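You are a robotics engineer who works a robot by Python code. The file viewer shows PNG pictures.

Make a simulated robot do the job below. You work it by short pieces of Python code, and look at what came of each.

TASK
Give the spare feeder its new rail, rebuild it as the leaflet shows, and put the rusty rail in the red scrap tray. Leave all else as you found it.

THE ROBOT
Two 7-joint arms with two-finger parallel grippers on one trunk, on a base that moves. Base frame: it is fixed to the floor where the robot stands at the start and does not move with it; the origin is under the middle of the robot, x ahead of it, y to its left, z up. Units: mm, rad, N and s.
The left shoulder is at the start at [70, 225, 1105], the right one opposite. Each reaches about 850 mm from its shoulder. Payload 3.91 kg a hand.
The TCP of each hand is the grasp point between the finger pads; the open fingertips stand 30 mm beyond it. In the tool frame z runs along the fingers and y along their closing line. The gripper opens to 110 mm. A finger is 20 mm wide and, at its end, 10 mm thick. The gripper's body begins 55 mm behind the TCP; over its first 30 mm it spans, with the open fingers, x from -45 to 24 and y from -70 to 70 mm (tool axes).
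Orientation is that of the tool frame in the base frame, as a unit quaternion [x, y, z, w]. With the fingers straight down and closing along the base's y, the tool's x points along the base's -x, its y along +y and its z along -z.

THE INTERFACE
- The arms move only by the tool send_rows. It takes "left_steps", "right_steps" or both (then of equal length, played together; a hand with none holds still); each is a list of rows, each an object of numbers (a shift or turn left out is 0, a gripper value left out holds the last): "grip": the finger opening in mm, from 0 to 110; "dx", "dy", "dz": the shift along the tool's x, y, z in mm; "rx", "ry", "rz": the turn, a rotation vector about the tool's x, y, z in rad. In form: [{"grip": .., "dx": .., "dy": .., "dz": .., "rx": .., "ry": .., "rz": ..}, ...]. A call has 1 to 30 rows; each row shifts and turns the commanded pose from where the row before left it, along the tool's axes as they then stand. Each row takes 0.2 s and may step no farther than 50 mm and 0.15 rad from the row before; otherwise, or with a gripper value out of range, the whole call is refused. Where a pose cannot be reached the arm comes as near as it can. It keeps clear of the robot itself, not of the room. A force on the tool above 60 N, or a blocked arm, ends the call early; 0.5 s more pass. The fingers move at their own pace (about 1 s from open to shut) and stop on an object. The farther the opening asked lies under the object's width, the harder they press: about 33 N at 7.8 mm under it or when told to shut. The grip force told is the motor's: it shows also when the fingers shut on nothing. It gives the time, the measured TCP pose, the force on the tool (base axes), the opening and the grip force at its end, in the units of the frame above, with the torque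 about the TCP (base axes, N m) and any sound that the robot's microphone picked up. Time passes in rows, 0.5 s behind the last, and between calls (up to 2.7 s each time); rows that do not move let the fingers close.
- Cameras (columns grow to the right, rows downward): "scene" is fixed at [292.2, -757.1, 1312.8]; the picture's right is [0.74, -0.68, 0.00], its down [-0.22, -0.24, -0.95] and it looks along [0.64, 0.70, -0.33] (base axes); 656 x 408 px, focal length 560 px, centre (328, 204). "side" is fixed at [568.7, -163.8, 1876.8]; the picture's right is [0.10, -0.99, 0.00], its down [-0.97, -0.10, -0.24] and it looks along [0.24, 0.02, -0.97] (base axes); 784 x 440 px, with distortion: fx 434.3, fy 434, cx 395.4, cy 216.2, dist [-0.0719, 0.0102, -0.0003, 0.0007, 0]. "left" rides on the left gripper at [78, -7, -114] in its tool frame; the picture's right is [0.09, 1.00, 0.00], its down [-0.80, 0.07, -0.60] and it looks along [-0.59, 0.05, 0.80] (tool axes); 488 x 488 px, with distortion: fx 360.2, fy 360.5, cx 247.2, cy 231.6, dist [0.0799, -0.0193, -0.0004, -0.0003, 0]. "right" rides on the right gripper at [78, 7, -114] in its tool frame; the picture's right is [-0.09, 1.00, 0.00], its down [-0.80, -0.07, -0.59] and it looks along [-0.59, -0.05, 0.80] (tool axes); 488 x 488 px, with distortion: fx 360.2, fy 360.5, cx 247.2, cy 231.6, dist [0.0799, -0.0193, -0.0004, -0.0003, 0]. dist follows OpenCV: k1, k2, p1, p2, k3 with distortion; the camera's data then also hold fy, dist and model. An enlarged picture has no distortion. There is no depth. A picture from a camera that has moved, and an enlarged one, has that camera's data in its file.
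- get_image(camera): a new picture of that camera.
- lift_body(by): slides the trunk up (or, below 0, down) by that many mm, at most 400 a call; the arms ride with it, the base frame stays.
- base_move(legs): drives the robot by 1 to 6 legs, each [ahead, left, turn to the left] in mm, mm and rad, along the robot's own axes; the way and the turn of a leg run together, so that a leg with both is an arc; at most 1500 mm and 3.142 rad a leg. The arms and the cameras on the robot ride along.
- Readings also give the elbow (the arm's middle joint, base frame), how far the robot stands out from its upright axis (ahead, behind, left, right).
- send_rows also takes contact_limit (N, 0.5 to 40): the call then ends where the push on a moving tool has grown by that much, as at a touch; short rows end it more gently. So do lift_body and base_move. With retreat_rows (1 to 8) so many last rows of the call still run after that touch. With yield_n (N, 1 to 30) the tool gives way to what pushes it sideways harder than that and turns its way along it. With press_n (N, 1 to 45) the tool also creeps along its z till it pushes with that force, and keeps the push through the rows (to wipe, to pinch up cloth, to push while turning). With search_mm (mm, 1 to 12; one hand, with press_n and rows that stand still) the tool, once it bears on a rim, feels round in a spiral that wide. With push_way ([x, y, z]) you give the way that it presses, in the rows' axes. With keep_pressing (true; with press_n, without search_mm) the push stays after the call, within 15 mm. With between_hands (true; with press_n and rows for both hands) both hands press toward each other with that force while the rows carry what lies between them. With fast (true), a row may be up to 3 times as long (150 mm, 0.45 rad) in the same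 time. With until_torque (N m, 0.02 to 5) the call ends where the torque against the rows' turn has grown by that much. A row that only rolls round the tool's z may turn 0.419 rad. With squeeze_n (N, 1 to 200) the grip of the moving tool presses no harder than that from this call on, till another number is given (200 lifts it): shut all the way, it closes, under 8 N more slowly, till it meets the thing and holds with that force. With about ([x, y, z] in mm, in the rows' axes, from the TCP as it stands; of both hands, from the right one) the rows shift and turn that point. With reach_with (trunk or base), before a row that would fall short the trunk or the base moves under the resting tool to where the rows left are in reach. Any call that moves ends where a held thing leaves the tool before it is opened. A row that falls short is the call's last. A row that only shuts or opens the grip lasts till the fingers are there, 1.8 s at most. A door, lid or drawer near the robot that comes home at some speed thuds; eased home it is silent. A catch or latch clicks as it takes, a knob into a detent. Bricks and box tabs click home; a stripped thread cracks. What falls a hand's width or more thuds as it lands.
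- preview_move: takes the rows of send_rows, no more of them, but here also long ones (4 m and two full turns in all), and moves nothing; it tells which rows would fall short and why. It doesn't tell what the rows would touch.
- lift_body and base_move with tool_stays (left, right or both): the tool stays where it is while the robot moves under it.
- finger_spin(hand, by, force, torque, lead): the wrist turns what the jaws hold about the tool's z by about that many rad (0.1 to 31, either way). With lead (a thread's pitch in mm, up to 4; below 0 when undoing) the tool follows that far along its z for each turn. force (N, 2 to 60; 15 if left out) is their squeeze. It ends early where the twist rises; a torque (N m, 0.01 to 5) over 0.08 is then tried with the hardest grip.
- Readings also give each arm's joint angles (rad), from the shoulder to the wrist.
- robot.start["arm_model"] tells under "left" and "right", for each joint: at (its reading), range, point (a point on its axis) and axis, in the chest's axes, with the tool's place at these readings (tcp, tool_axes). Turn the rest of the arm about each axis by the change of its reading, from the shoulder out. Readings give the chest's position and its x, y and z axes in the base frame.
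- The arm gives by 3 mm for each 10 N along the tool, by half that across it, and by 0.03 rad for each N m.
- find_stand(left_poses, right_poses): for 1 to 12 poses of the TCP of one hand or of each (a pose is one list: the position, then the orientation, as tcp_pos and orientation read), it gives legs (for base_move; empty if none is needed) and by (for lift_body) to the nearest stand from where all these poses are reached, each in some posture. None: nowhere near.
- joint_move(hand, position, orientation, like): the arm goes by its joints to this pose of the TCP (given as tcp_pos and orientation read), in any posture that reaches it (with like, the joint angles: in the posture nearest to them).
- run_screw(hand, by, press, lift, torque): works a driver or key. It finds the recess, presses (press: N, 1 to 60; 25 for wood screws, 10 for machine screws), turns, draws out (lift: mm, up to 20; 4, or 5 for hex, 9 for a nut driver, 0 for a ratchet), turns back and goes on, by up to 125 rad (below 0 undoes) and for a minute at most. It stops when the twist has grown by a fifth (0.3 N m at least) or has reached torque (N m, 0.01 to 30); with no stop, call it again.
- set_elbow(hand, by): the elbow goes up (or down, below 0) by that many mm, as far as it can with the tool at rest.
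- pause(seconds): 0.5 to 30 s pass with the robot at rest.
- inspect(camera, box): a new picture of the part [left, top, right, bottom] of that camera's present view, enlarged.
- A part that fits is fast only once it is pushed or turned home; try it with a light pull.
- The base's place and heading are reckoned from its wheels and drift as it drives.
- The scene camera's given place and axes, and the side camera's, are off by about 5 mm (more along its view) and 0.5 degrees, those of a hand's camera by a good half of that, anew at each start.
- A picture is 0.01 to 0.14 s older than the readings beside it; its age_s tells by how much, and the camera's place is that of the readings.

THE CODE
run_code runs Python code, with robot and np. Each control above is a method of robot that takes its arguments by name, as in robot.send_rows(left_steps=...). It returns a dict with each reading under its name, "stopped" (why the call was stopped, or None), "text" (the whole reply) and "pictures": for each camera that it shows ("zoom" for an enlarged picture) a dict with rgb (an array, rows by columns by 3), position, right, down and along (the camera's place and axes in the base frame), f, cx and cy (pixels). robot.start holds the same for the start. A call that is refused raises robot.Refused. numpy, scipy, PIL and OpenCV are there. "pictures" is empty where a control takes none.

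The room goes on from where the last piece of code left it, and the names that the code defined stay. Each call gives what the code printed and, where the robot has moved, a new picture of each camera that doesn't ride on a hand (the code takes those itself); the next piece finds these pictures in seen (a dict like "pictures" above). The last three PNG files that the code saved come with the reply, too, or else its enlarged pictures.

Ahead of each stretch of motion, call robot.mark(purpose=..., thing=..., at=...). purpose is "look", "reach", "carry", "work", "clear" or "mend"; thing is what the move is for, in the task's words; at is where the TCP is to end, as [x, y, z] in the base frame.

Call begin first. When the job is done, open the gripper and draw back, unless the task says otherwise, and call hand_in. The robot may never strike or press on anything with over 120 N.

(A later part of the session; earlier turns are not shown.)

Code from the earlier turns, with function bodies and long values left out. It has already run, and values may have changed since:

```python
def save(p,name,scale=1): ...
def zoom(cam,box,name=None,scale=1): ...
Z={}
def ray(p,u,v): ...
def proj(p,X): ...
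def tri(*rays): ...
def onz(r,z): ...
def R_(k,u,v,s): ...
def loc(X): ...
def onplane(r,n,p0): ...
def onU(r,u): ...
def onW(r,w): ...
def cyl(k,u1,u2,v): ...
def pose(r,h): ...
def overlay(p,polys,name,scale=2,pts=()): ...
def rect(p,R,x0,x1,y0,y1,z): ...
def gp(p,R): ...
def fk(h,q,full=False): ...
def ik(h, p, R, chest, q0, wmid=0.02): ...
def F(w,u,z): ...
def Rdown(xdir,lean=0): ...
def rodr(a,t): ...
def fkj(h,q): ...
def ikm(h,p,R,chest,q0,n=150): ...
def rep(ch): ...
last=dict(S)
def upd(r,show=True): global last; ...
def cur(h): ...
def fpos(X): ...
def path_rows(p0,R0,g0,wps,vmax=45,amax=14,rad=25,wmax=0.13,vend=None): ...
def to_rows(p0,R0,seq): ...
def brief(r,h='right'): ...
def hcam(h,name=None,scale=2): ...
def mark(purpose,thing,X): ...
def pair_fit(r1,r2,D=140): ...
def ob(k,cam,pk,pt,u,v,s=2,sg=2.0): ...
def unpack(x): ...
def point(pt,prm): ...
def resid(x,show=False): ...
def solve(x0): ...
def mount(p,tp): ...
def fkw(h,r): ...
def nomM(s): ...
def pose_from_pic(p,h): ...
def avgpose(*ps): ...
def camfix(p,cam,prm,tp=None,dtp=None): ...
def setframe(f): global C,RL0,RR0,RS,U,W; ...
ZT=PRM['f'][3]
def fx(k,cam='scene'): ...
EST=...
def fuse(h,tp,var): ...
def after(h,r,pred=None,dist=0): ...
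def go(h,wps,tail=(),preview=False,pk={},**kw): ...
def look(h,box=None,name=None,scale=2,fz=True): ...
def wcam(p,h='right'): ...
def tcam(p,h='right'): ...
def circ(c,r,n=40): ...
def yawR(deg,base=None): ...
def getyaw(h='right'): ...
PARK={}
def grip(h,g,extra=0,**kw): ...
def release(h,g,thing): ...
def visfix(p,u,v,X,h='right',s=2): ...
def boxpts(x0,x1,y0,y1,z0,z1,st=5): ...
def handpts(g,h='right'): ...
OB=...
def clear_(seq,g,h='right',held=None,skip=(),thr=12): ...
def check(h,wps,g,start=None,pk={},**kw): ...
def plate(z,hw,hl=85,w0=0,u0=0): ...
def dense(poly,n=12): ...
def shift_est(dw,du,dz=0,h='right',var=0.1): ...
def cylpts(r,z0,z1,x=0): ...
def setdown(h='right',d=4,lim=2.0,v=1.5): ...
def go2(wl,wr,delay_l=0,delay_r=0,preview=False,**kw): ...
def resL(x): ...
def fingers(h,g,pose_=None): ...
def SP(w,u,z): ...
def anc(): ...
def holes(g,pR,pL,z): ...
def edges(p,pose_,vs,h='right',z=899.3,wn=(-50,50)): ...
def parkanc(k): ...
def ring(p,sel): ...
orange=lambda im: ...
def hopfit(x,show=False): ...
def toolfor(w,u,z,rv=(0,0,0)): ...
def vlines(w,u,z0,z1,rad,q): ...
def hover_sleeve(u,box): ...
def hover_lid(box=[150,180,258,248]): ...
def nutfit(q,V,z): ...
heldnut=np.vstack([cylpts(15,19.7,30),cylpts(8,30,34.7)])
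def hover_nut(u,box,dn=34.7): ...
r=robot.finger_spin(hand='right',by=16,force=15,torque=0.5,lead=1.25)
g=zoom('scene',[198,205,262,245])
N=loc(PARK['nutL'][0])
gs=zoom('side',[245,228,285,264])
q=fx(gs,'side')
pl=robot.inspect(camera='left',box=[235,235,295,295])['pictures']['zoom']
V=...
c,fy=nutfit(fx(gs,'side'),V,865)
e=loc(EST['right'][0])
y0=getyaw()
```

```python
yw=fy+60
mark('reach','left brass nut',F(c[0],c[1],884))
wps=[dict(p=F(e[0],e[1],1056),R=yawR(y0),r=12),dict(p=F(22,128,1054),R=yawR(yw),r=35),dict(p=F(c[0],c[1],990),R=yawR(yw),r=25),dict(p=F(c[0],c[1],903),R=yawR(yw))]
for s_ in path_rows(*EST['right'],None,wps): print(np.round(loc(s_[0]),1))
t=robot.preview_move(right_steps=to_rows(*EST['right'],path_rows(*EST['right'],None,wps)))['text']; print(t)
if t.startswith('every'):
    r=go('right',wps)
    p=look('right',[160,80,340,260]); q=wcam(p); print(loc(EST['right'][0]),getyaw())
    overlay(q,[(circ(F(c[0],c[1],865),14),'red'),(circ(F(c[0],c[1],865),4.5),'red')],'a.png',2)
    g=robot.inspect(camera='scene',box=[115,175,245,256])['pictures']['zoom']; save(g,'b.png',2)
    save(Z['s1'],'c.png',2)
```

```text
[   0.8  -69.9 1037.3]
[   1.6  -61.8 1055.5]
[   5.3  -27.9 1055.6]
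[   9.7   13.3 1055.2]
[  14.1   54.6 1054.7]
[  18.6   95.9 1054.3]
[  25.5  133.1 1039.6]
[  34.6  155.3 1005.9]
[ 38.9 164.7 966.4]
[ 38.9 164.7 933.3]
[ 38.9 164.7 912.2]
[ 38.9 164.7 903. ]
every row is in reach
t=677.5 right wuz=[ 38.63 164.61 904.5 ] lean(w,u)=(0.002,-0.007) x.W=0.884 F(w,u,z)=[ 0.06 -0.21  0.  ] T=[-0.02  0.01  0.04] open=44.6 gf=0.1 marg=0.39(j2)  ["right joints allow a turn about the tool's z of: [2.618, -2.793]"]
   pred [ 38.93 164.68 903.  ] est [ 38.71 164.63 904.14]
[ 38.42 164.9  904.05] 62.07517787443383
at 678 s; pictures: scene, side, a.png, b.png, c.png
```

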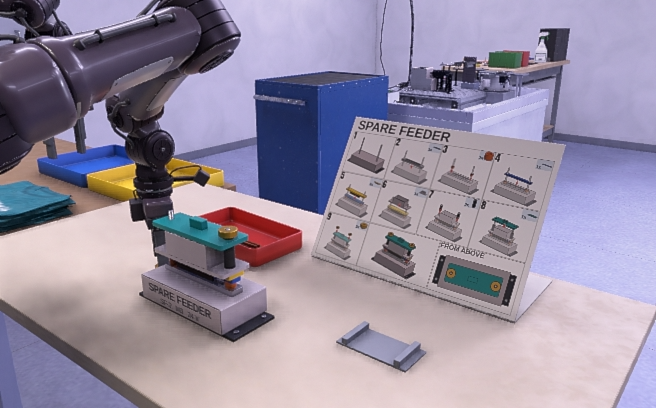

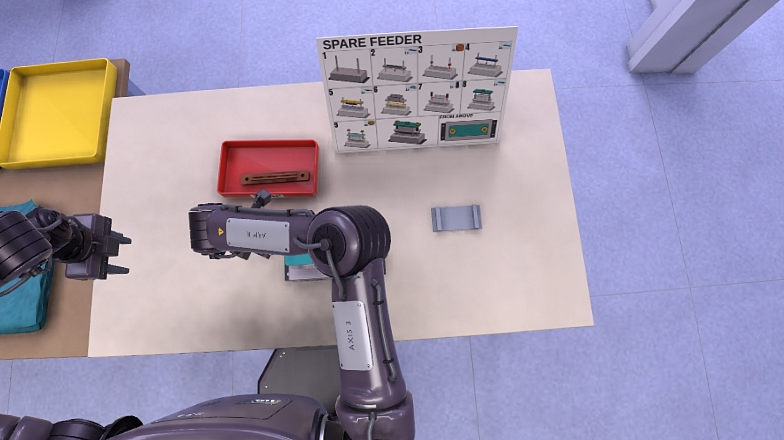

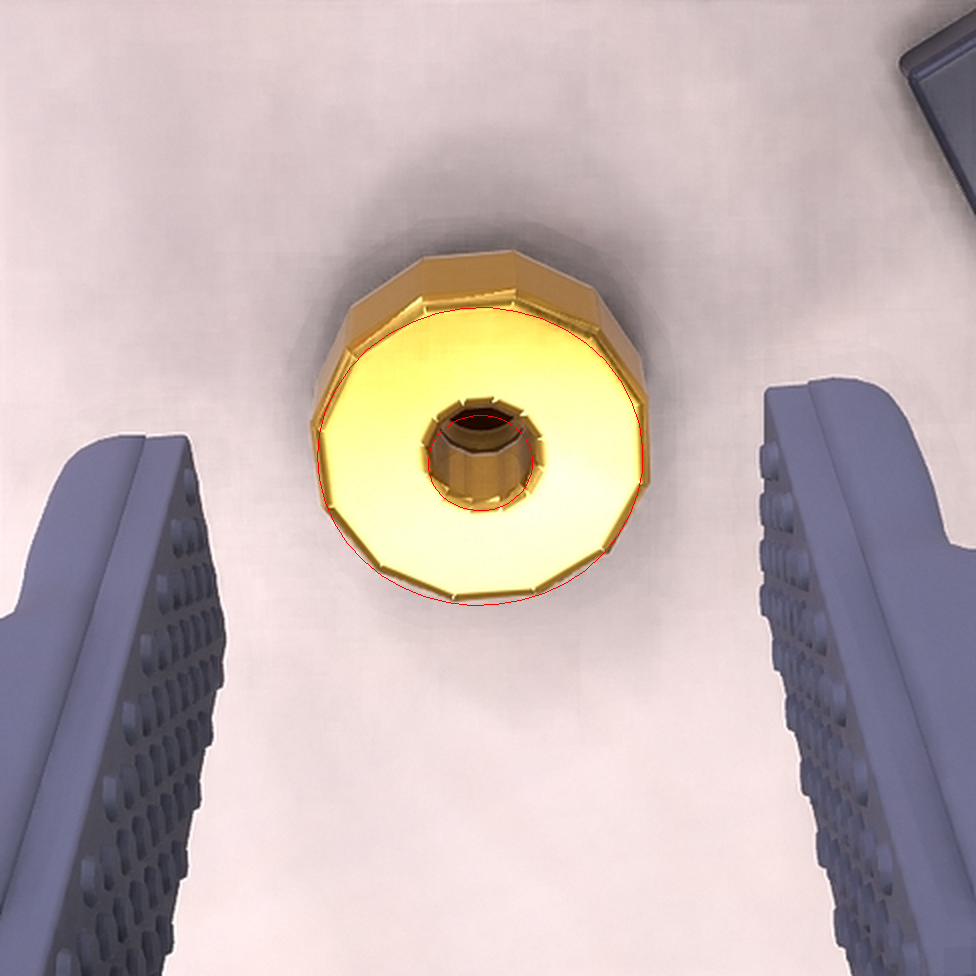

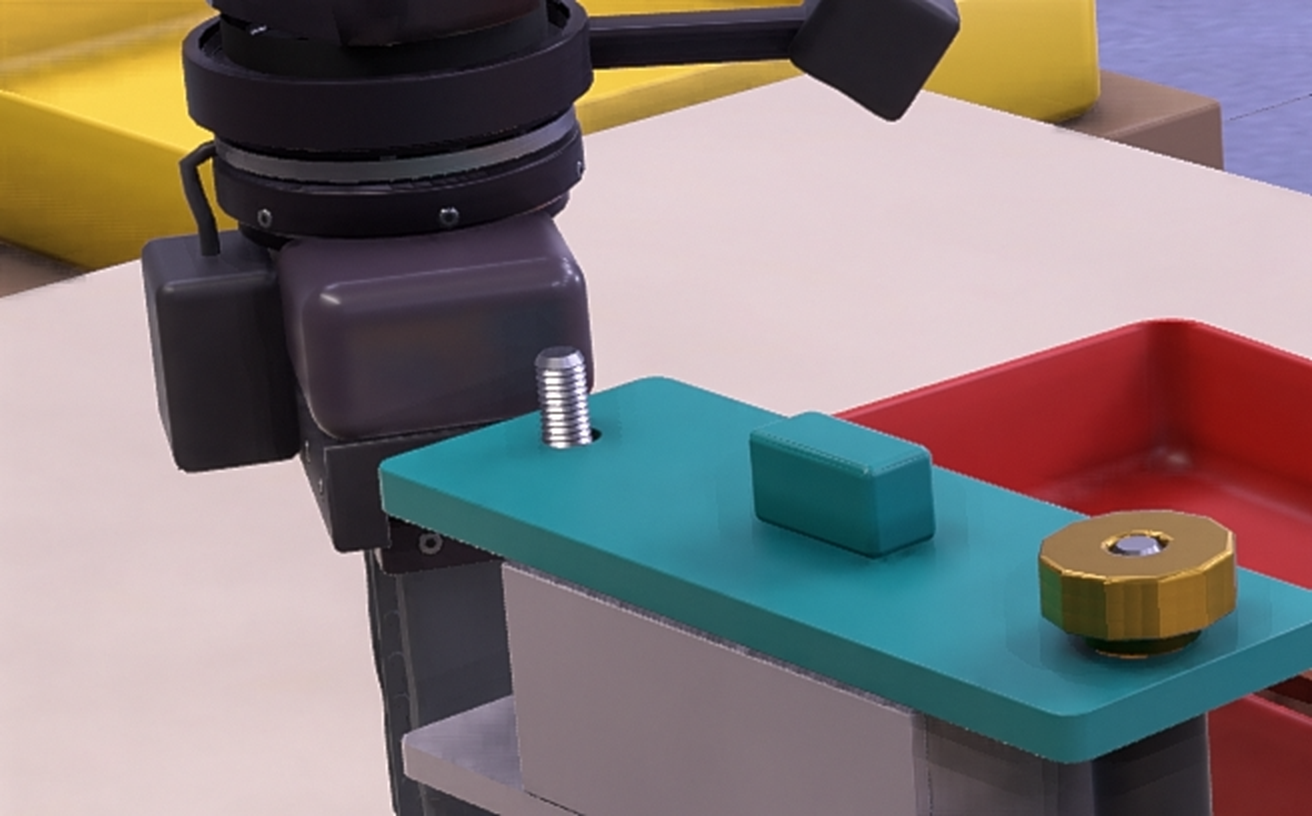

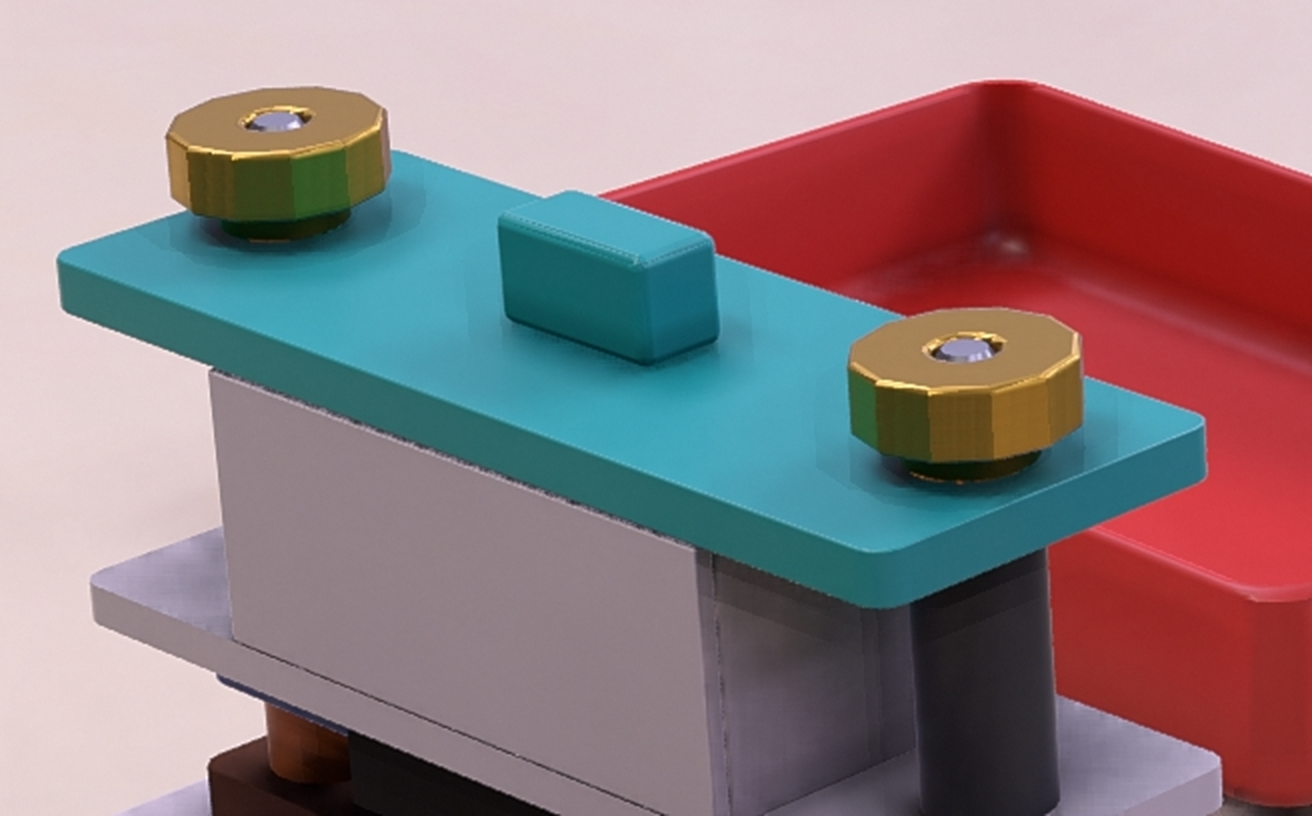

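```python
V=[(425,311),(512,305),(592,338),(638,406),(641,483),(604,549),(534,590),(455,595),(381,566),(332,507),(323,432),(355,358)]
c,fy=nutfit(wcam(p),V,865)
yw=((fy+15)%30-15)+60
r=go('right',[dict(p=F(c[0],c[1],884.2),R=yawR(yw),v=9)],contact_limit=8)
r=grip('right',0,squeeze_n=20)
p=look('right',[160,110,340,290]); q=wcam(p); e=loc(EST['right'][0]); print(e)
overlay(q,[(circ(F(e[0],e[1],865),14.2),'red'),(circ(F(e[0],e[1],865),4.5),'red')],'a.png',2)
Z['nutLgrip2']=(p,EST['right'])
OB.pop('nutLp',None)
wps=[dict(p=F(e[0],e[1],985),R=yawR(yw+15),r=30),dict(p=F(22,125,1056),R=yawR(95),r=30),dict(p=F(0,70,1055),R=yawR(112),r=4),dict(p=F(0,70,1047),R=yawR(112))]
check('right',wps,29,held=heldnut,thr=20)
t=robot.preview_move(right_steps=to_rows(*EST['right'],path_rows(*EST['right'],None,wps)))['text']; print(t)
```

```text
centre [ 39.37 164.16] radius [13.9 13.8 14.  13.9 14.  14.  13.9 13.8 13.9 14.  13.8 14. ] vertex phase -13.173691552855106 flat yaw 1.8263084471448945
t=679.3 right wuz=[ 40.14 163.95 883.6 ] lean(w,u)=(0.001,0.004) x.W=0.884 F(w,u,z)=[-0.26  0.25  1.1 ] T=[-0.01  0.   -0.02] open=44.6 gf=0.1 marg=0.39(j2)  ["right joints allow a turn about the tool's z of: [2.618, -3.84]"]
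   pred [ 39.37 164.16 884.2 ] est [ 39.63 164.09 884.  ]
t=680.5 right wuz=[ 39.73 163.92 884.1 ] lean(w,u)=(0.002,0.006) x.W=0.881 F(w,u,z)=[ 0.57 -0.81  3.2 ] T=[-0.01 -0.03 -0.03] open=29.2 gf=18.9 marg=0.39(j2)  ["right joints allow a turn about the tool's z of: [2.618, -3.84]"]
   pred [ 39.63 164.09 884.  ] est [ 39.65 164.04 884.03]
[ 39.52 164.04 884.01]
10 rows
close: {'fin-plate': (np.float64(17.8), [39, 164, 889]), 'fin-table': (np.float64(9.3), [39, 164, 889]), 'body-hopf': (np.float64(19.2), [39, 164, 889]), 'body-lid': (np.float64(19.0), [39, 164, 889]), 'held-table': (np.float64(4.6), [39, 164, 889]), 'fin-postL': (np.float64(14.0), [0, 70, 1047]), 'held-postL': (np.float64(6.3), [0, 70, 1047])}
every row is in reach
at 681 s; pictures: scene, side, a.png
```

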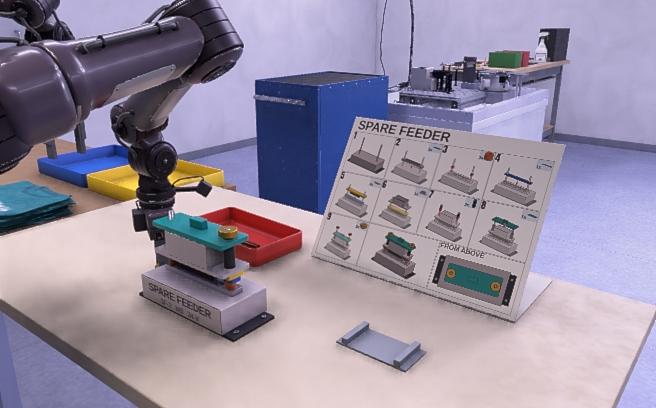

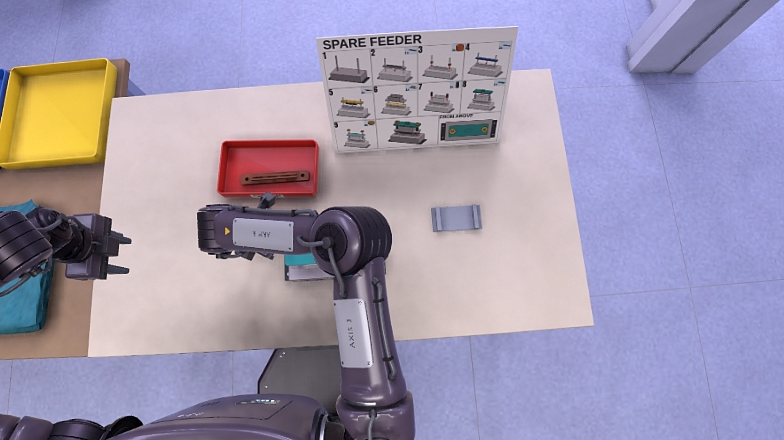

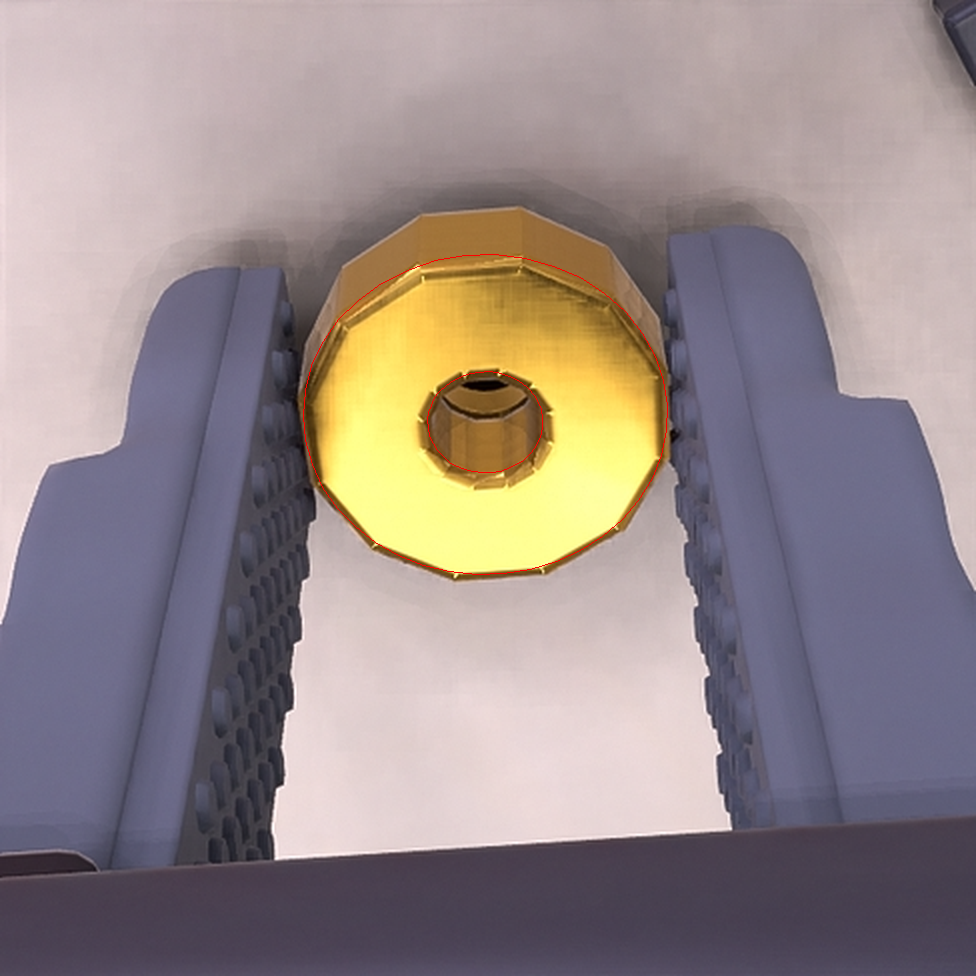

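```python
mark('carry','left brass nut',F(0,70,1031))
wps[-2]['p']=F(0.5,70.2,1055); wps[-1]['p']=F(0.5,70.2,1046.5)
r=go('right',wps)
p,g,zb=hover_nut(70,[140,188,204,228],34.0)
```

```text
t=683.0 right wuz=[   0.25   69.84 1047.4 ] lean(w,u)=(0.002,0.002) x.W=0.928 F(w,u,z)=[ 0.84  0.16 -0.5 ] T=[-0.02  0.01  0.  ] open=29.2 gf=18.5 marg=0.38(j5)  ["right joints allow a turn about the tool's z of: [3.316, -2.967]"]
   pred [   0.5   70.2 1046.5] est [   0.35   69.98 1047.05]
[   0.78   69.67 1046.95]
at 683 s; pictures: scene, side, a.png, b.png
```

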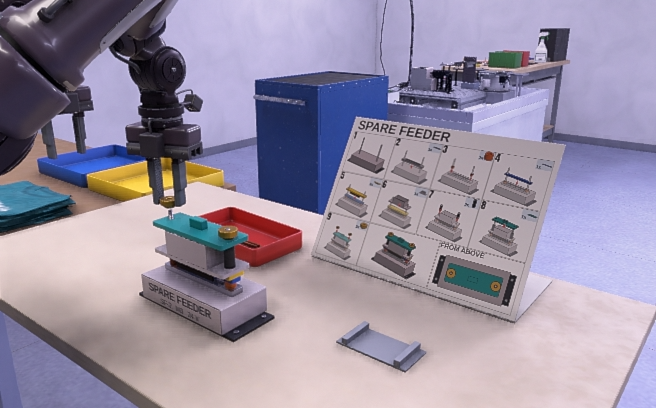

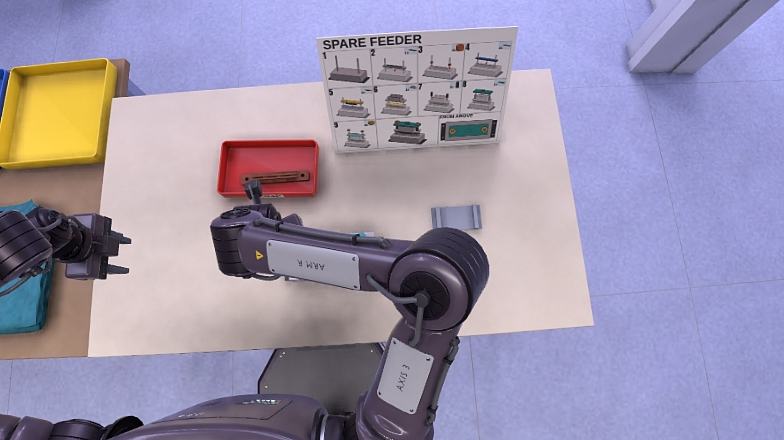

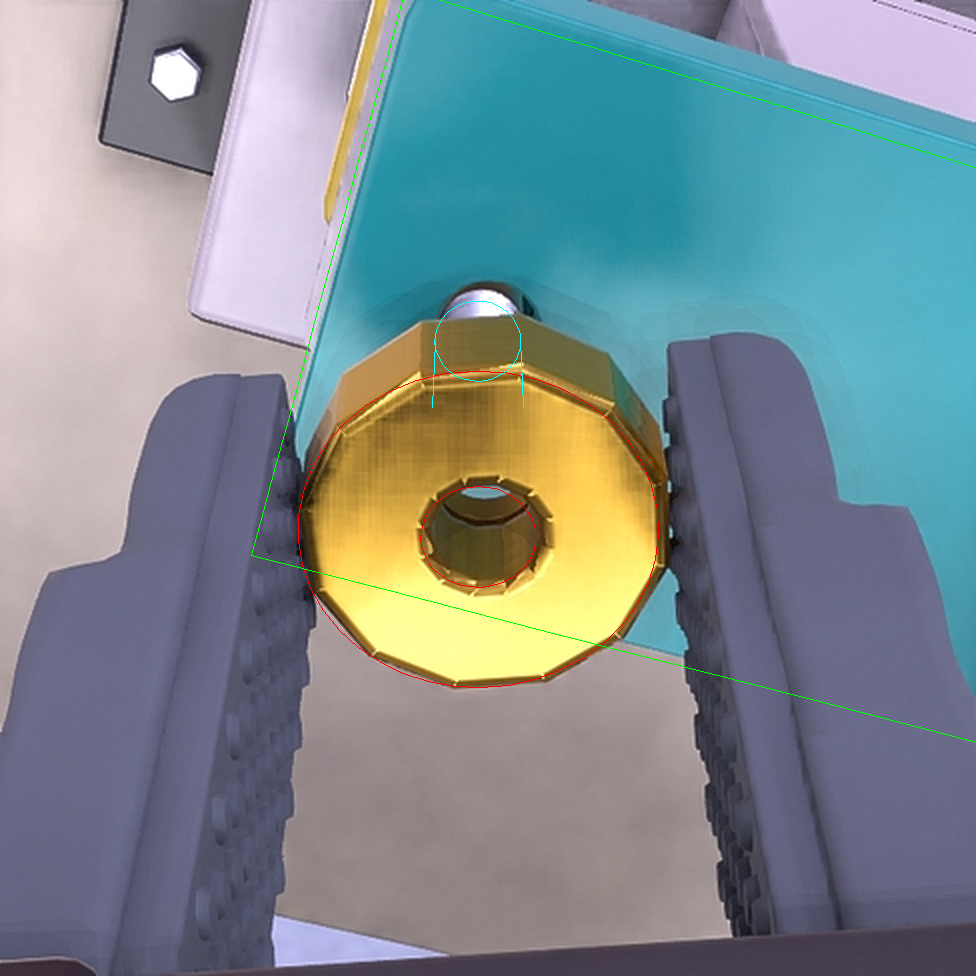

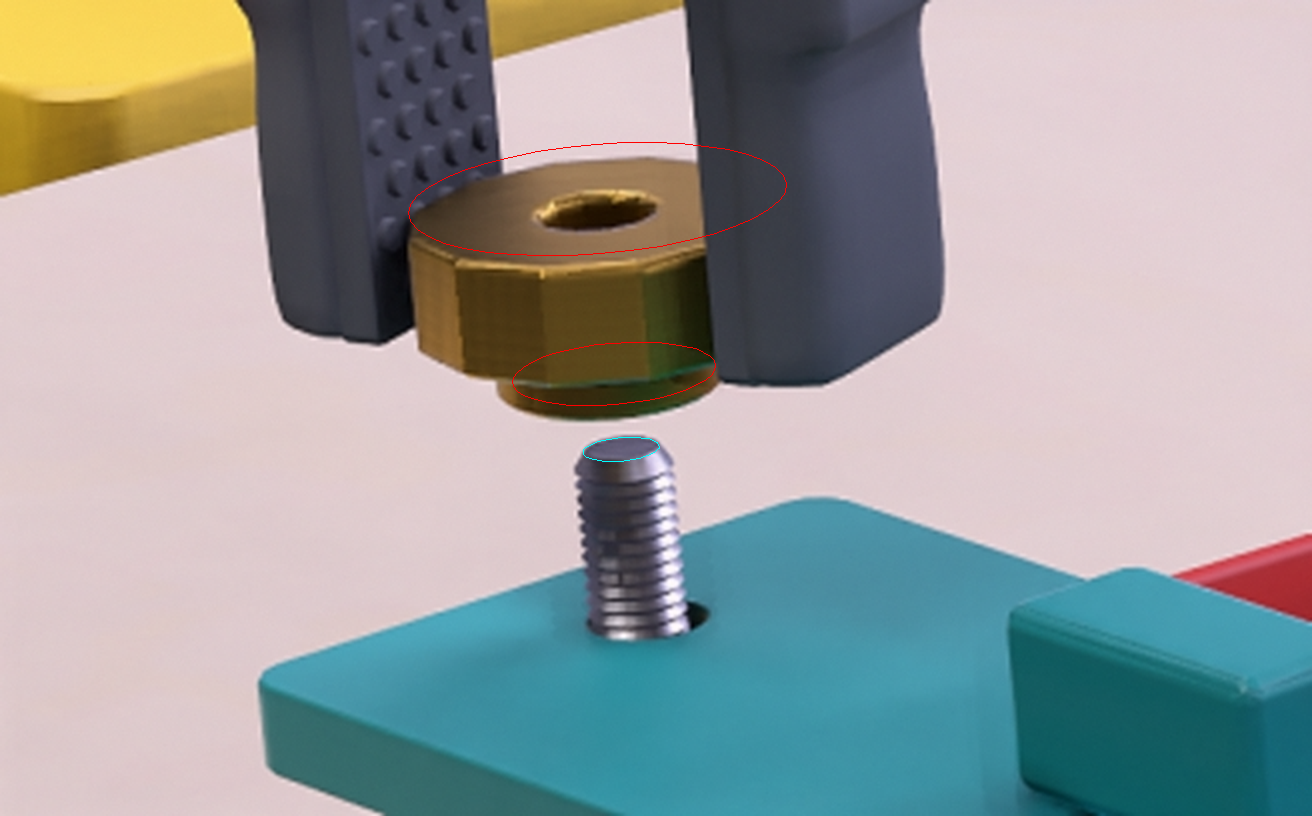

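```python
e=loc(EST['right'][0]); w,u=e[0]+0.75,e[1]+0.3
Rn=EST['right'][1]
r=go('right',[dict(p=F(w,u,e[2]-2),R=Rn,v=2.5,r=0.1),dict(p=F(w,u,e[2]-17.5),R=Rn,v=2)],contact_limit=3)
p,g,zb=hover_nut(70,[140,188,204,228],34.0)
```

```text
t=685.3 right wuz=[   0.73   70.26 1031.8 ] lean(w,u)=(0.004,0.002) x.W=0.928 F(w,u,z)=[ 2.68  0.86 -0.6 ] T=[-0.01  0.   -0.01] open=29.2 gf=19.0 marg=0.40(j5) stopped in row 9 (right hand): the force on the tool changed by as much as was asked; the commanded pose now lies on the row's line, as far along as the tool got ["right joints allow a turn about the tool's z of: [3.316, -2.967]", "stopped in row 9 (right hand): the force on the tool changed by as much as was asked; the commanded pose now lies on the row's line, as far along as the tool got"]
   pred [   1.53   69.97 1029.45] est [   0.73   70.26 1031.8 ]
[   1.37   69.58 1031.2 ]
at 685 s; pictures: scene, side, a.png, b.png
```

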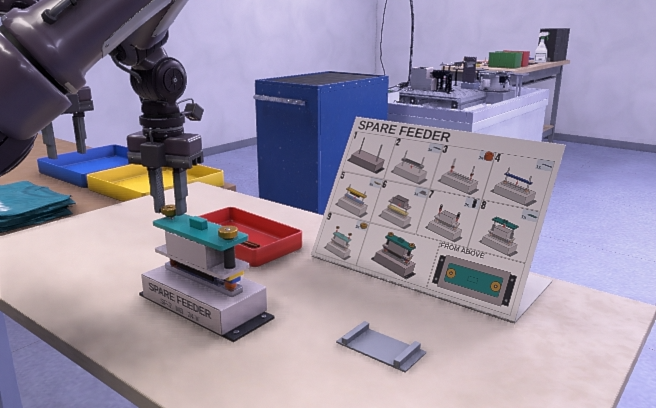

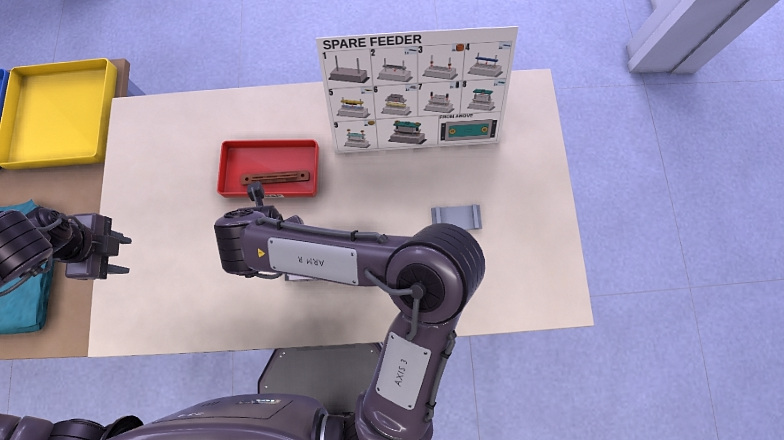

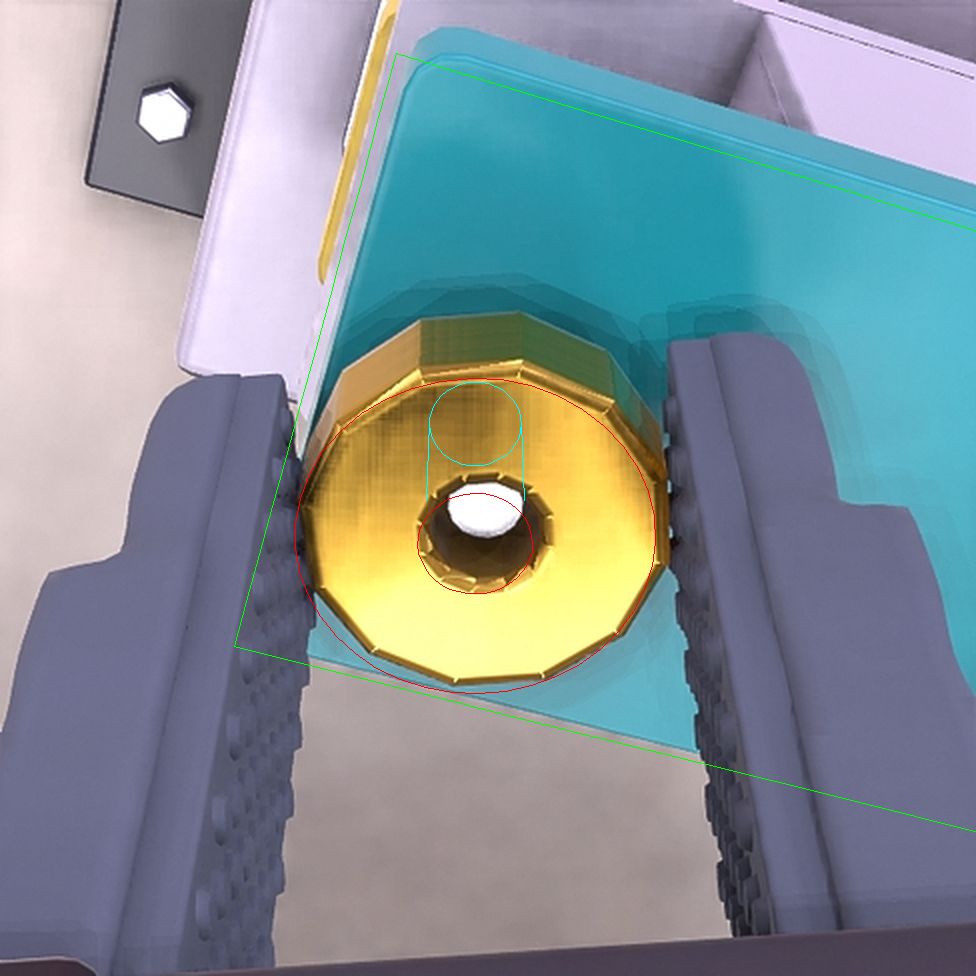

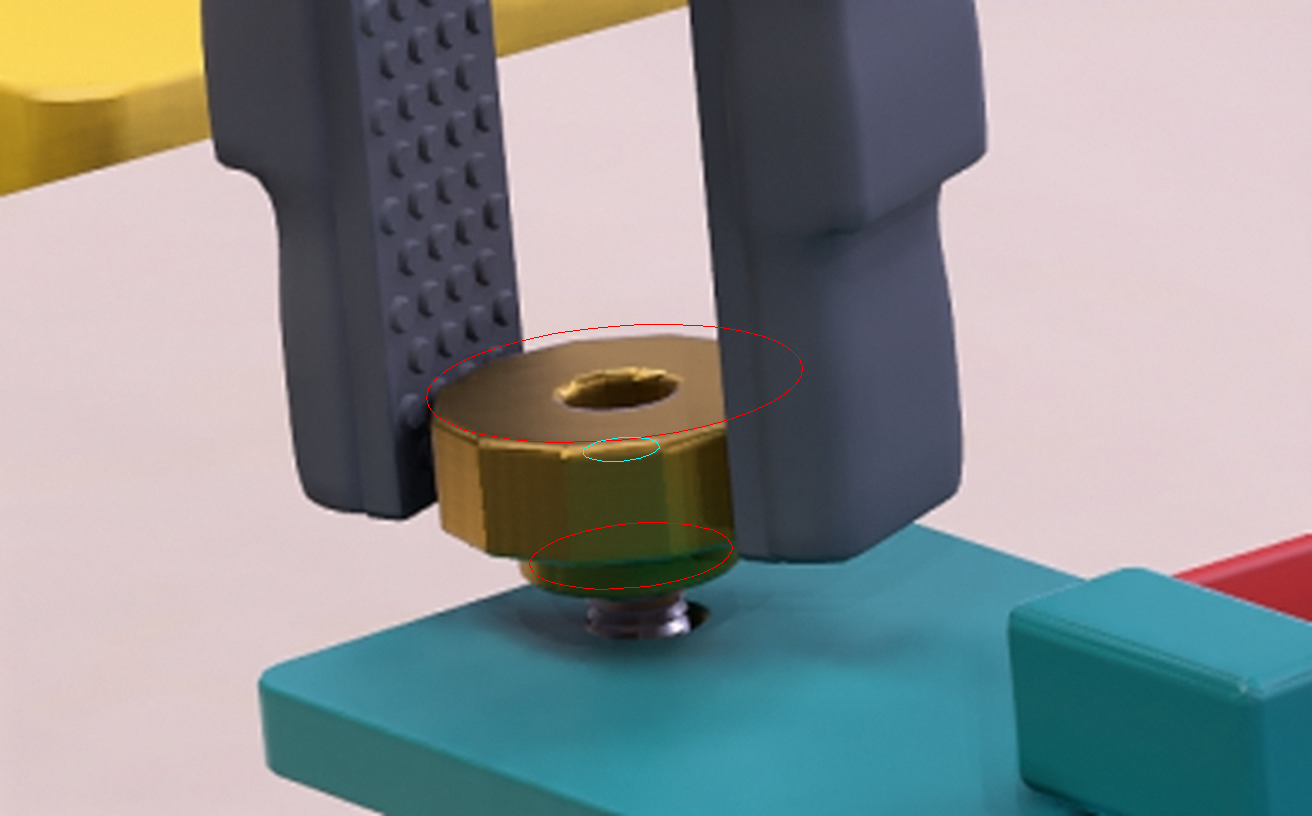

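```python
mark('work','left brass nut',F(0,70,1026))
r=robot.finger_spin(hand='right',by=31,force=15,torque=0.5,lead=1.25); after('right',r); print(r['stopped'])
print(getyaw())
p=look('right',[160,90,340,270],'a.png',2)
g=zoom('scene',[140,188,204,228]); q=fx(g)
overlay(q,[(circ(F(0,70,1006.3),14.8),'red'),(circ(F(0,70,1011.9),14.8),'yellow'),(circ(F(0,70,ZT),3),'cyan')],'b.png',2)
```

```text
t=745.8 right wuz=[   0.64   70.89 1028.6 ] lean(w,u)=(0.017,-0.003) x.W=-0.854 F(w,u,z)=[ 0.22  0.67 -0.4 ] T=[-0.01  0.01  0.01] open=45.5 gf=0.0 marg=0.00(j5)  ['fingers rolled: 18.675', 'strokes: 7']
None
-58.61999382207786
at 746 s; pictures: scene, side, a.png, b.png
```

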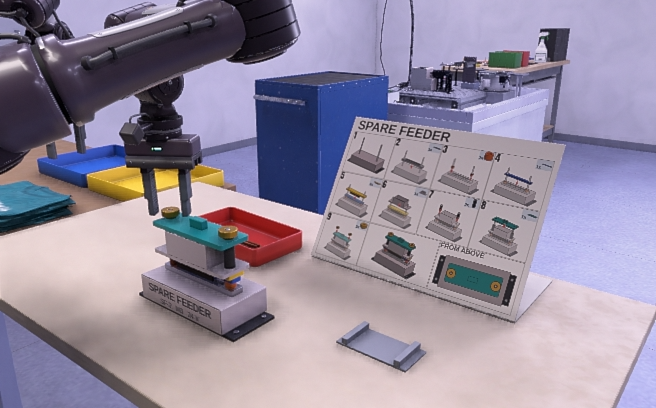

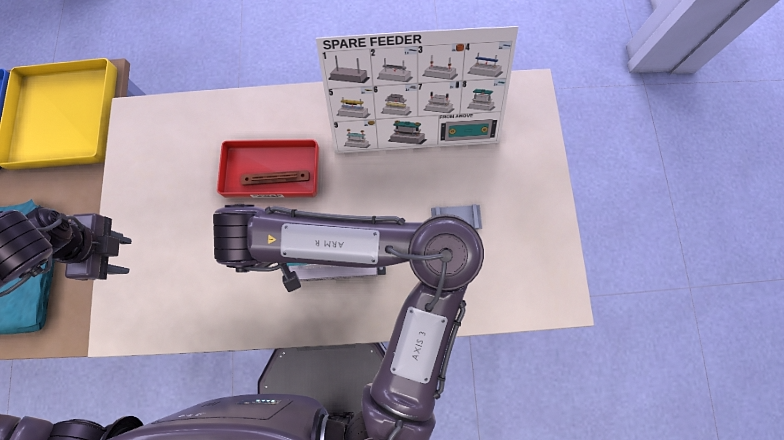

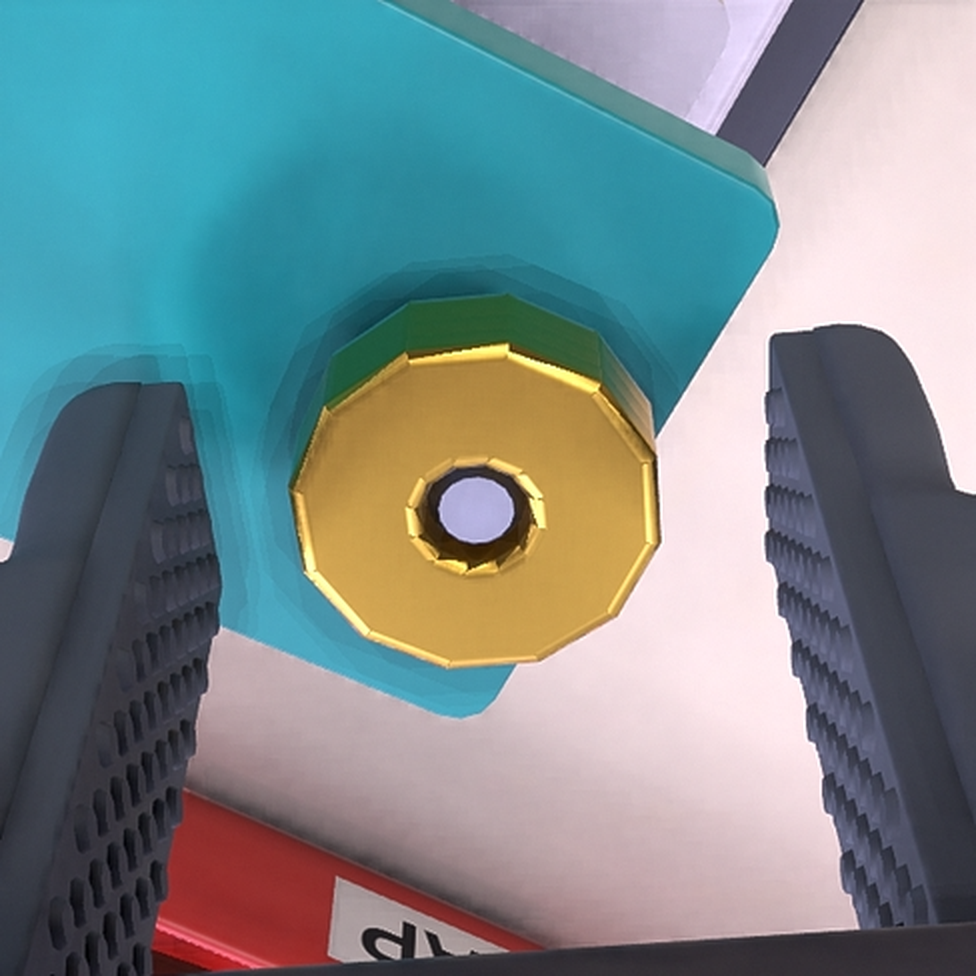

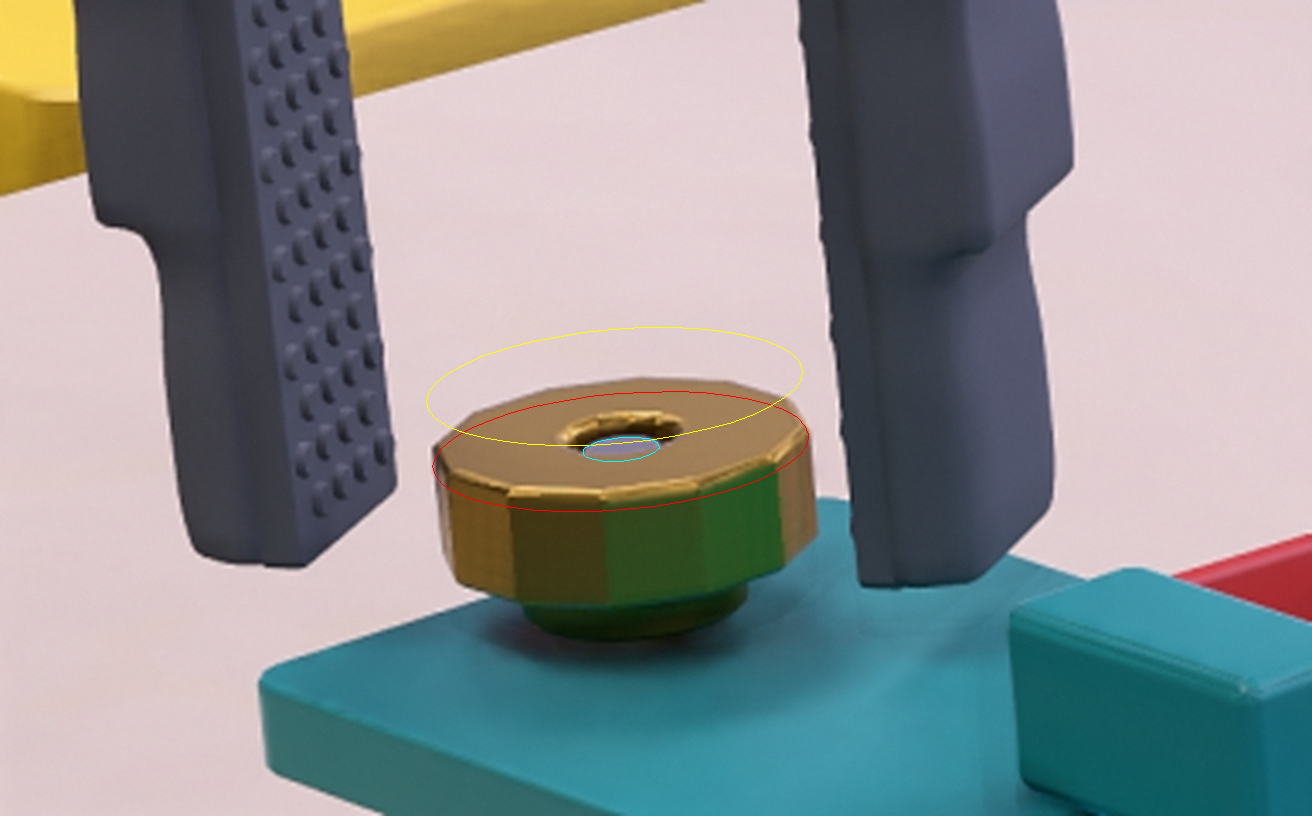

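```python
r=robot.finger_spin(hand='right',by=16,force=15,torque=0.5,lead=1.25); after('right',r); print(r['stopped'])
print(getyaw())
p=look('right',[160,90,340,270],'a.png',2)
g=zoom('scene',[140,188,204,228]); q=fx(g)
overlay(q,[(circ(F(0,70,1006.3),14.8),'red'),(circ(F(0,70,991.3),8.8),'yellow'),(circ(F(0,70,ZT),3),'cyan')],'b.png',2)
```

```text
t=790.3 right wuz=[   0.07   69.97 1027.2 ] lean(w,u)=(0.014,0.001) x.W=1.000 F(w,u,z)=[-0.61  0.   -0.4 ] T=[0.02 0.01 0.01] open=45.8 gf=0.1 marg=0.03(j5) it turns too hard, or the strokes slip, at about 0.40 N m ['fingers rolled: 6.51', 'strokes: 5', 'stopped: it turns too hard, or the strokes slip, at about 0.40 N m']
it turns too hard, or the strokes slip, at about 0.40 N m
90.01920558354192
at 790 s; pictures: scene, side, a.png, b.png
```

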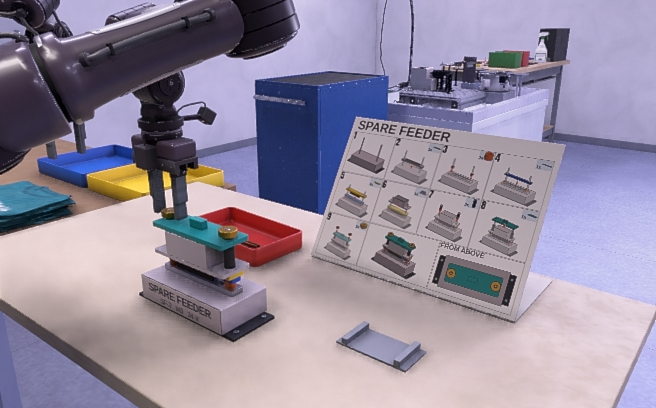

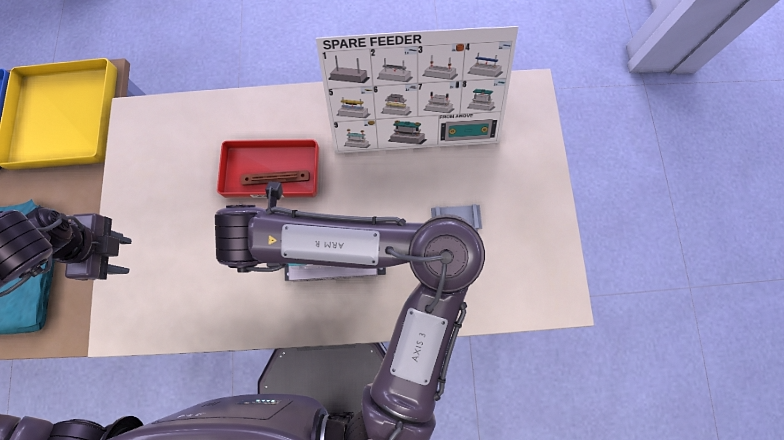

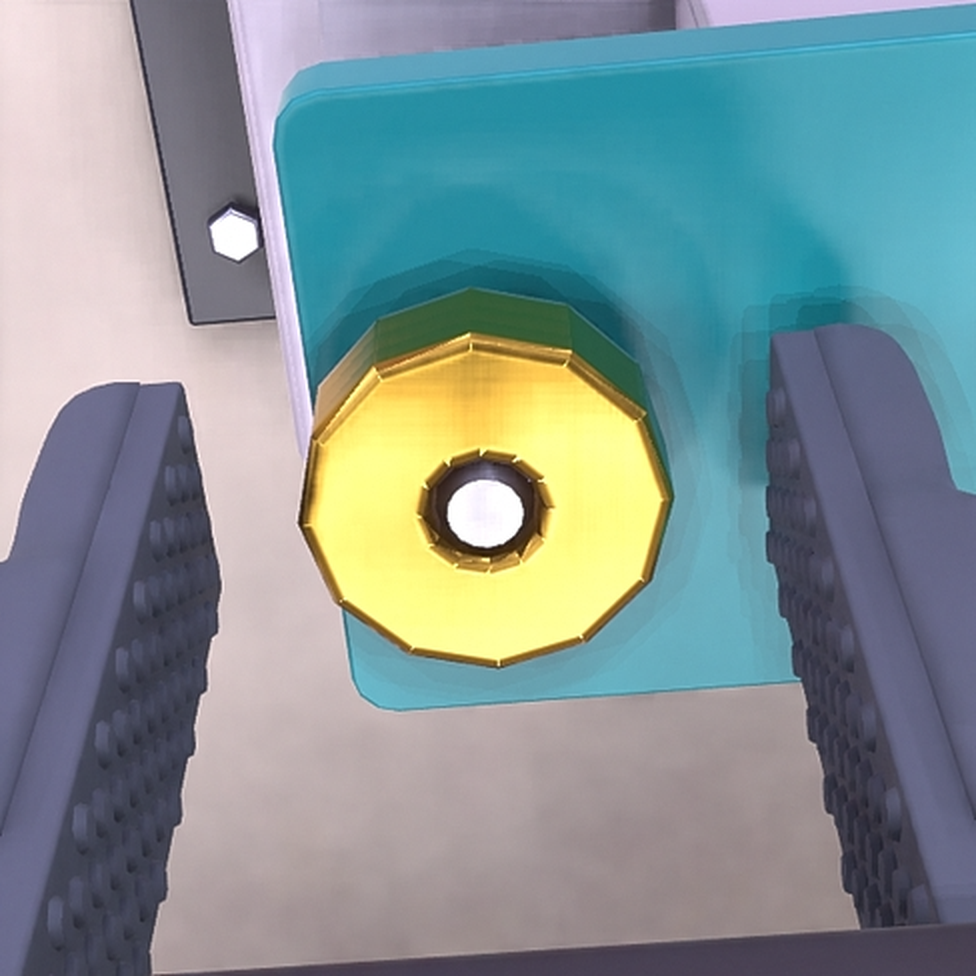

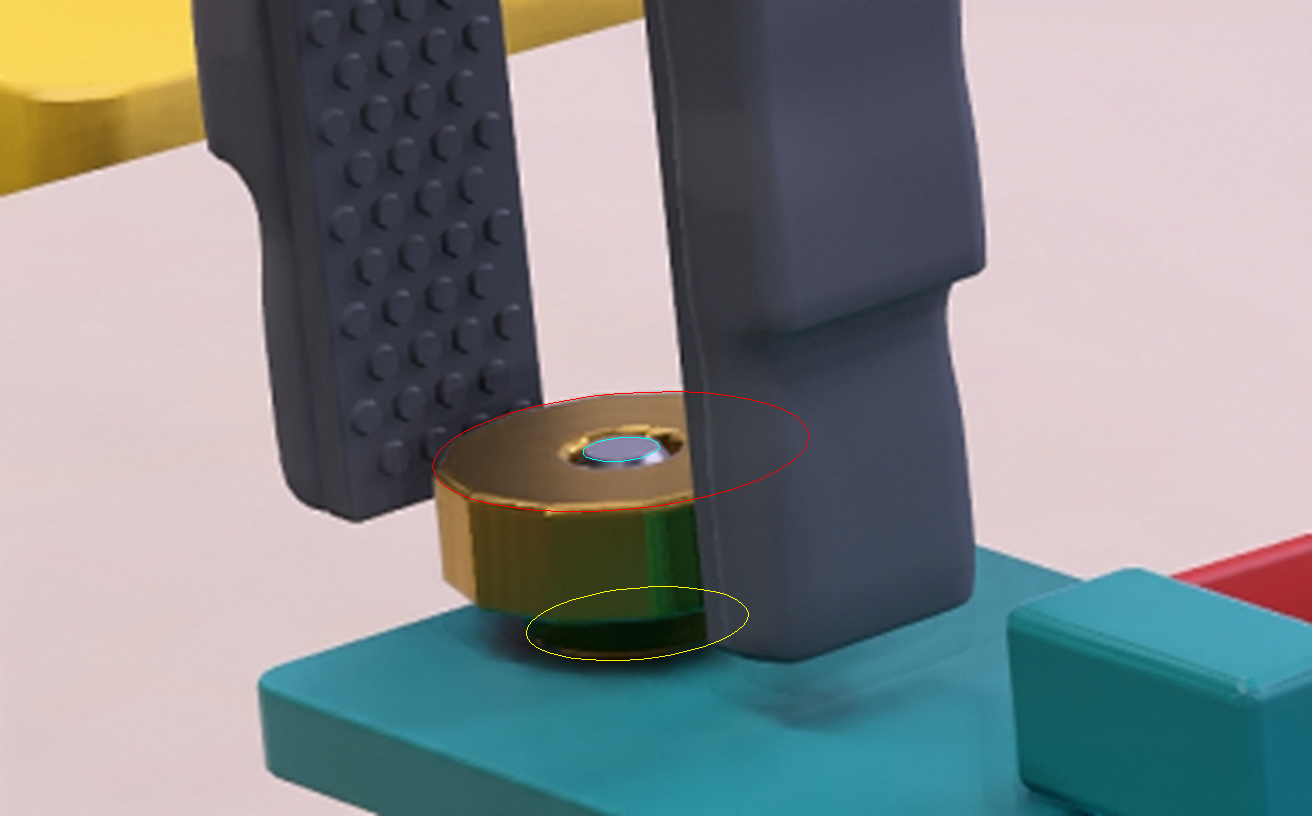

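```python
OB['nutL']=(-15,15,55,85,991,1006.5)
e=loc(EST['right'][0]); R0=EST['right'][1]
for end in [(20,-40,1160),(40,-230,1090),(60,-250,1100),(30,-200,1120),(80,-220,1120)]:
    wps=[dict(p=F(e[0],e[1],1085),R=R0,r=25),dict(p=F(*end),R=yawR(90))]
    check('right',wps,46)
    print(end,robot.preview_move(right_steps=to_rows(*EST['right'],path_rows(*EST['right'],None,wps)))['text'][:300])
```

```text
7 rows
close: {'fin-lid': (np.float64(11.2), [0, 69, 1032]), 'fin-nutL': (np.float64(7.7), [0, 69, 1032])}
(20, -40, 1160) every row is in reach
11 rows
close: {'fin-lid': (np.float64(10.9), [0, 69, 1032]), 'fin-nutL': (np.float64(7.7), [0, 69, 1032])}
(40, -230, 1090) every row is in reach
11 rows
close: {'fin-lid': (np.float64(11.3), [0, 69, 1032]), 'fin-nutL': (np.float64(7.7), [0, 69, 1032])}
(60, -250, 1100) every row is in reach
10 rows
close: {'fin-lid': (np.float64(11.2), [0, 69, 1032]), 'fin-nutL': (np.float64(7.7), [0, 69, 1032])}
(30, -200, 1120) every row is in reach
11 rows
close: {'fin-lid': (np.float64(10.9), [0, 69, 1032]), 'fin-nutL': (np.float64(7.7), [0, 69, 1032])}
(80, -220, 1120) every row is in reach
at 790 s; pictures: scene, side
```

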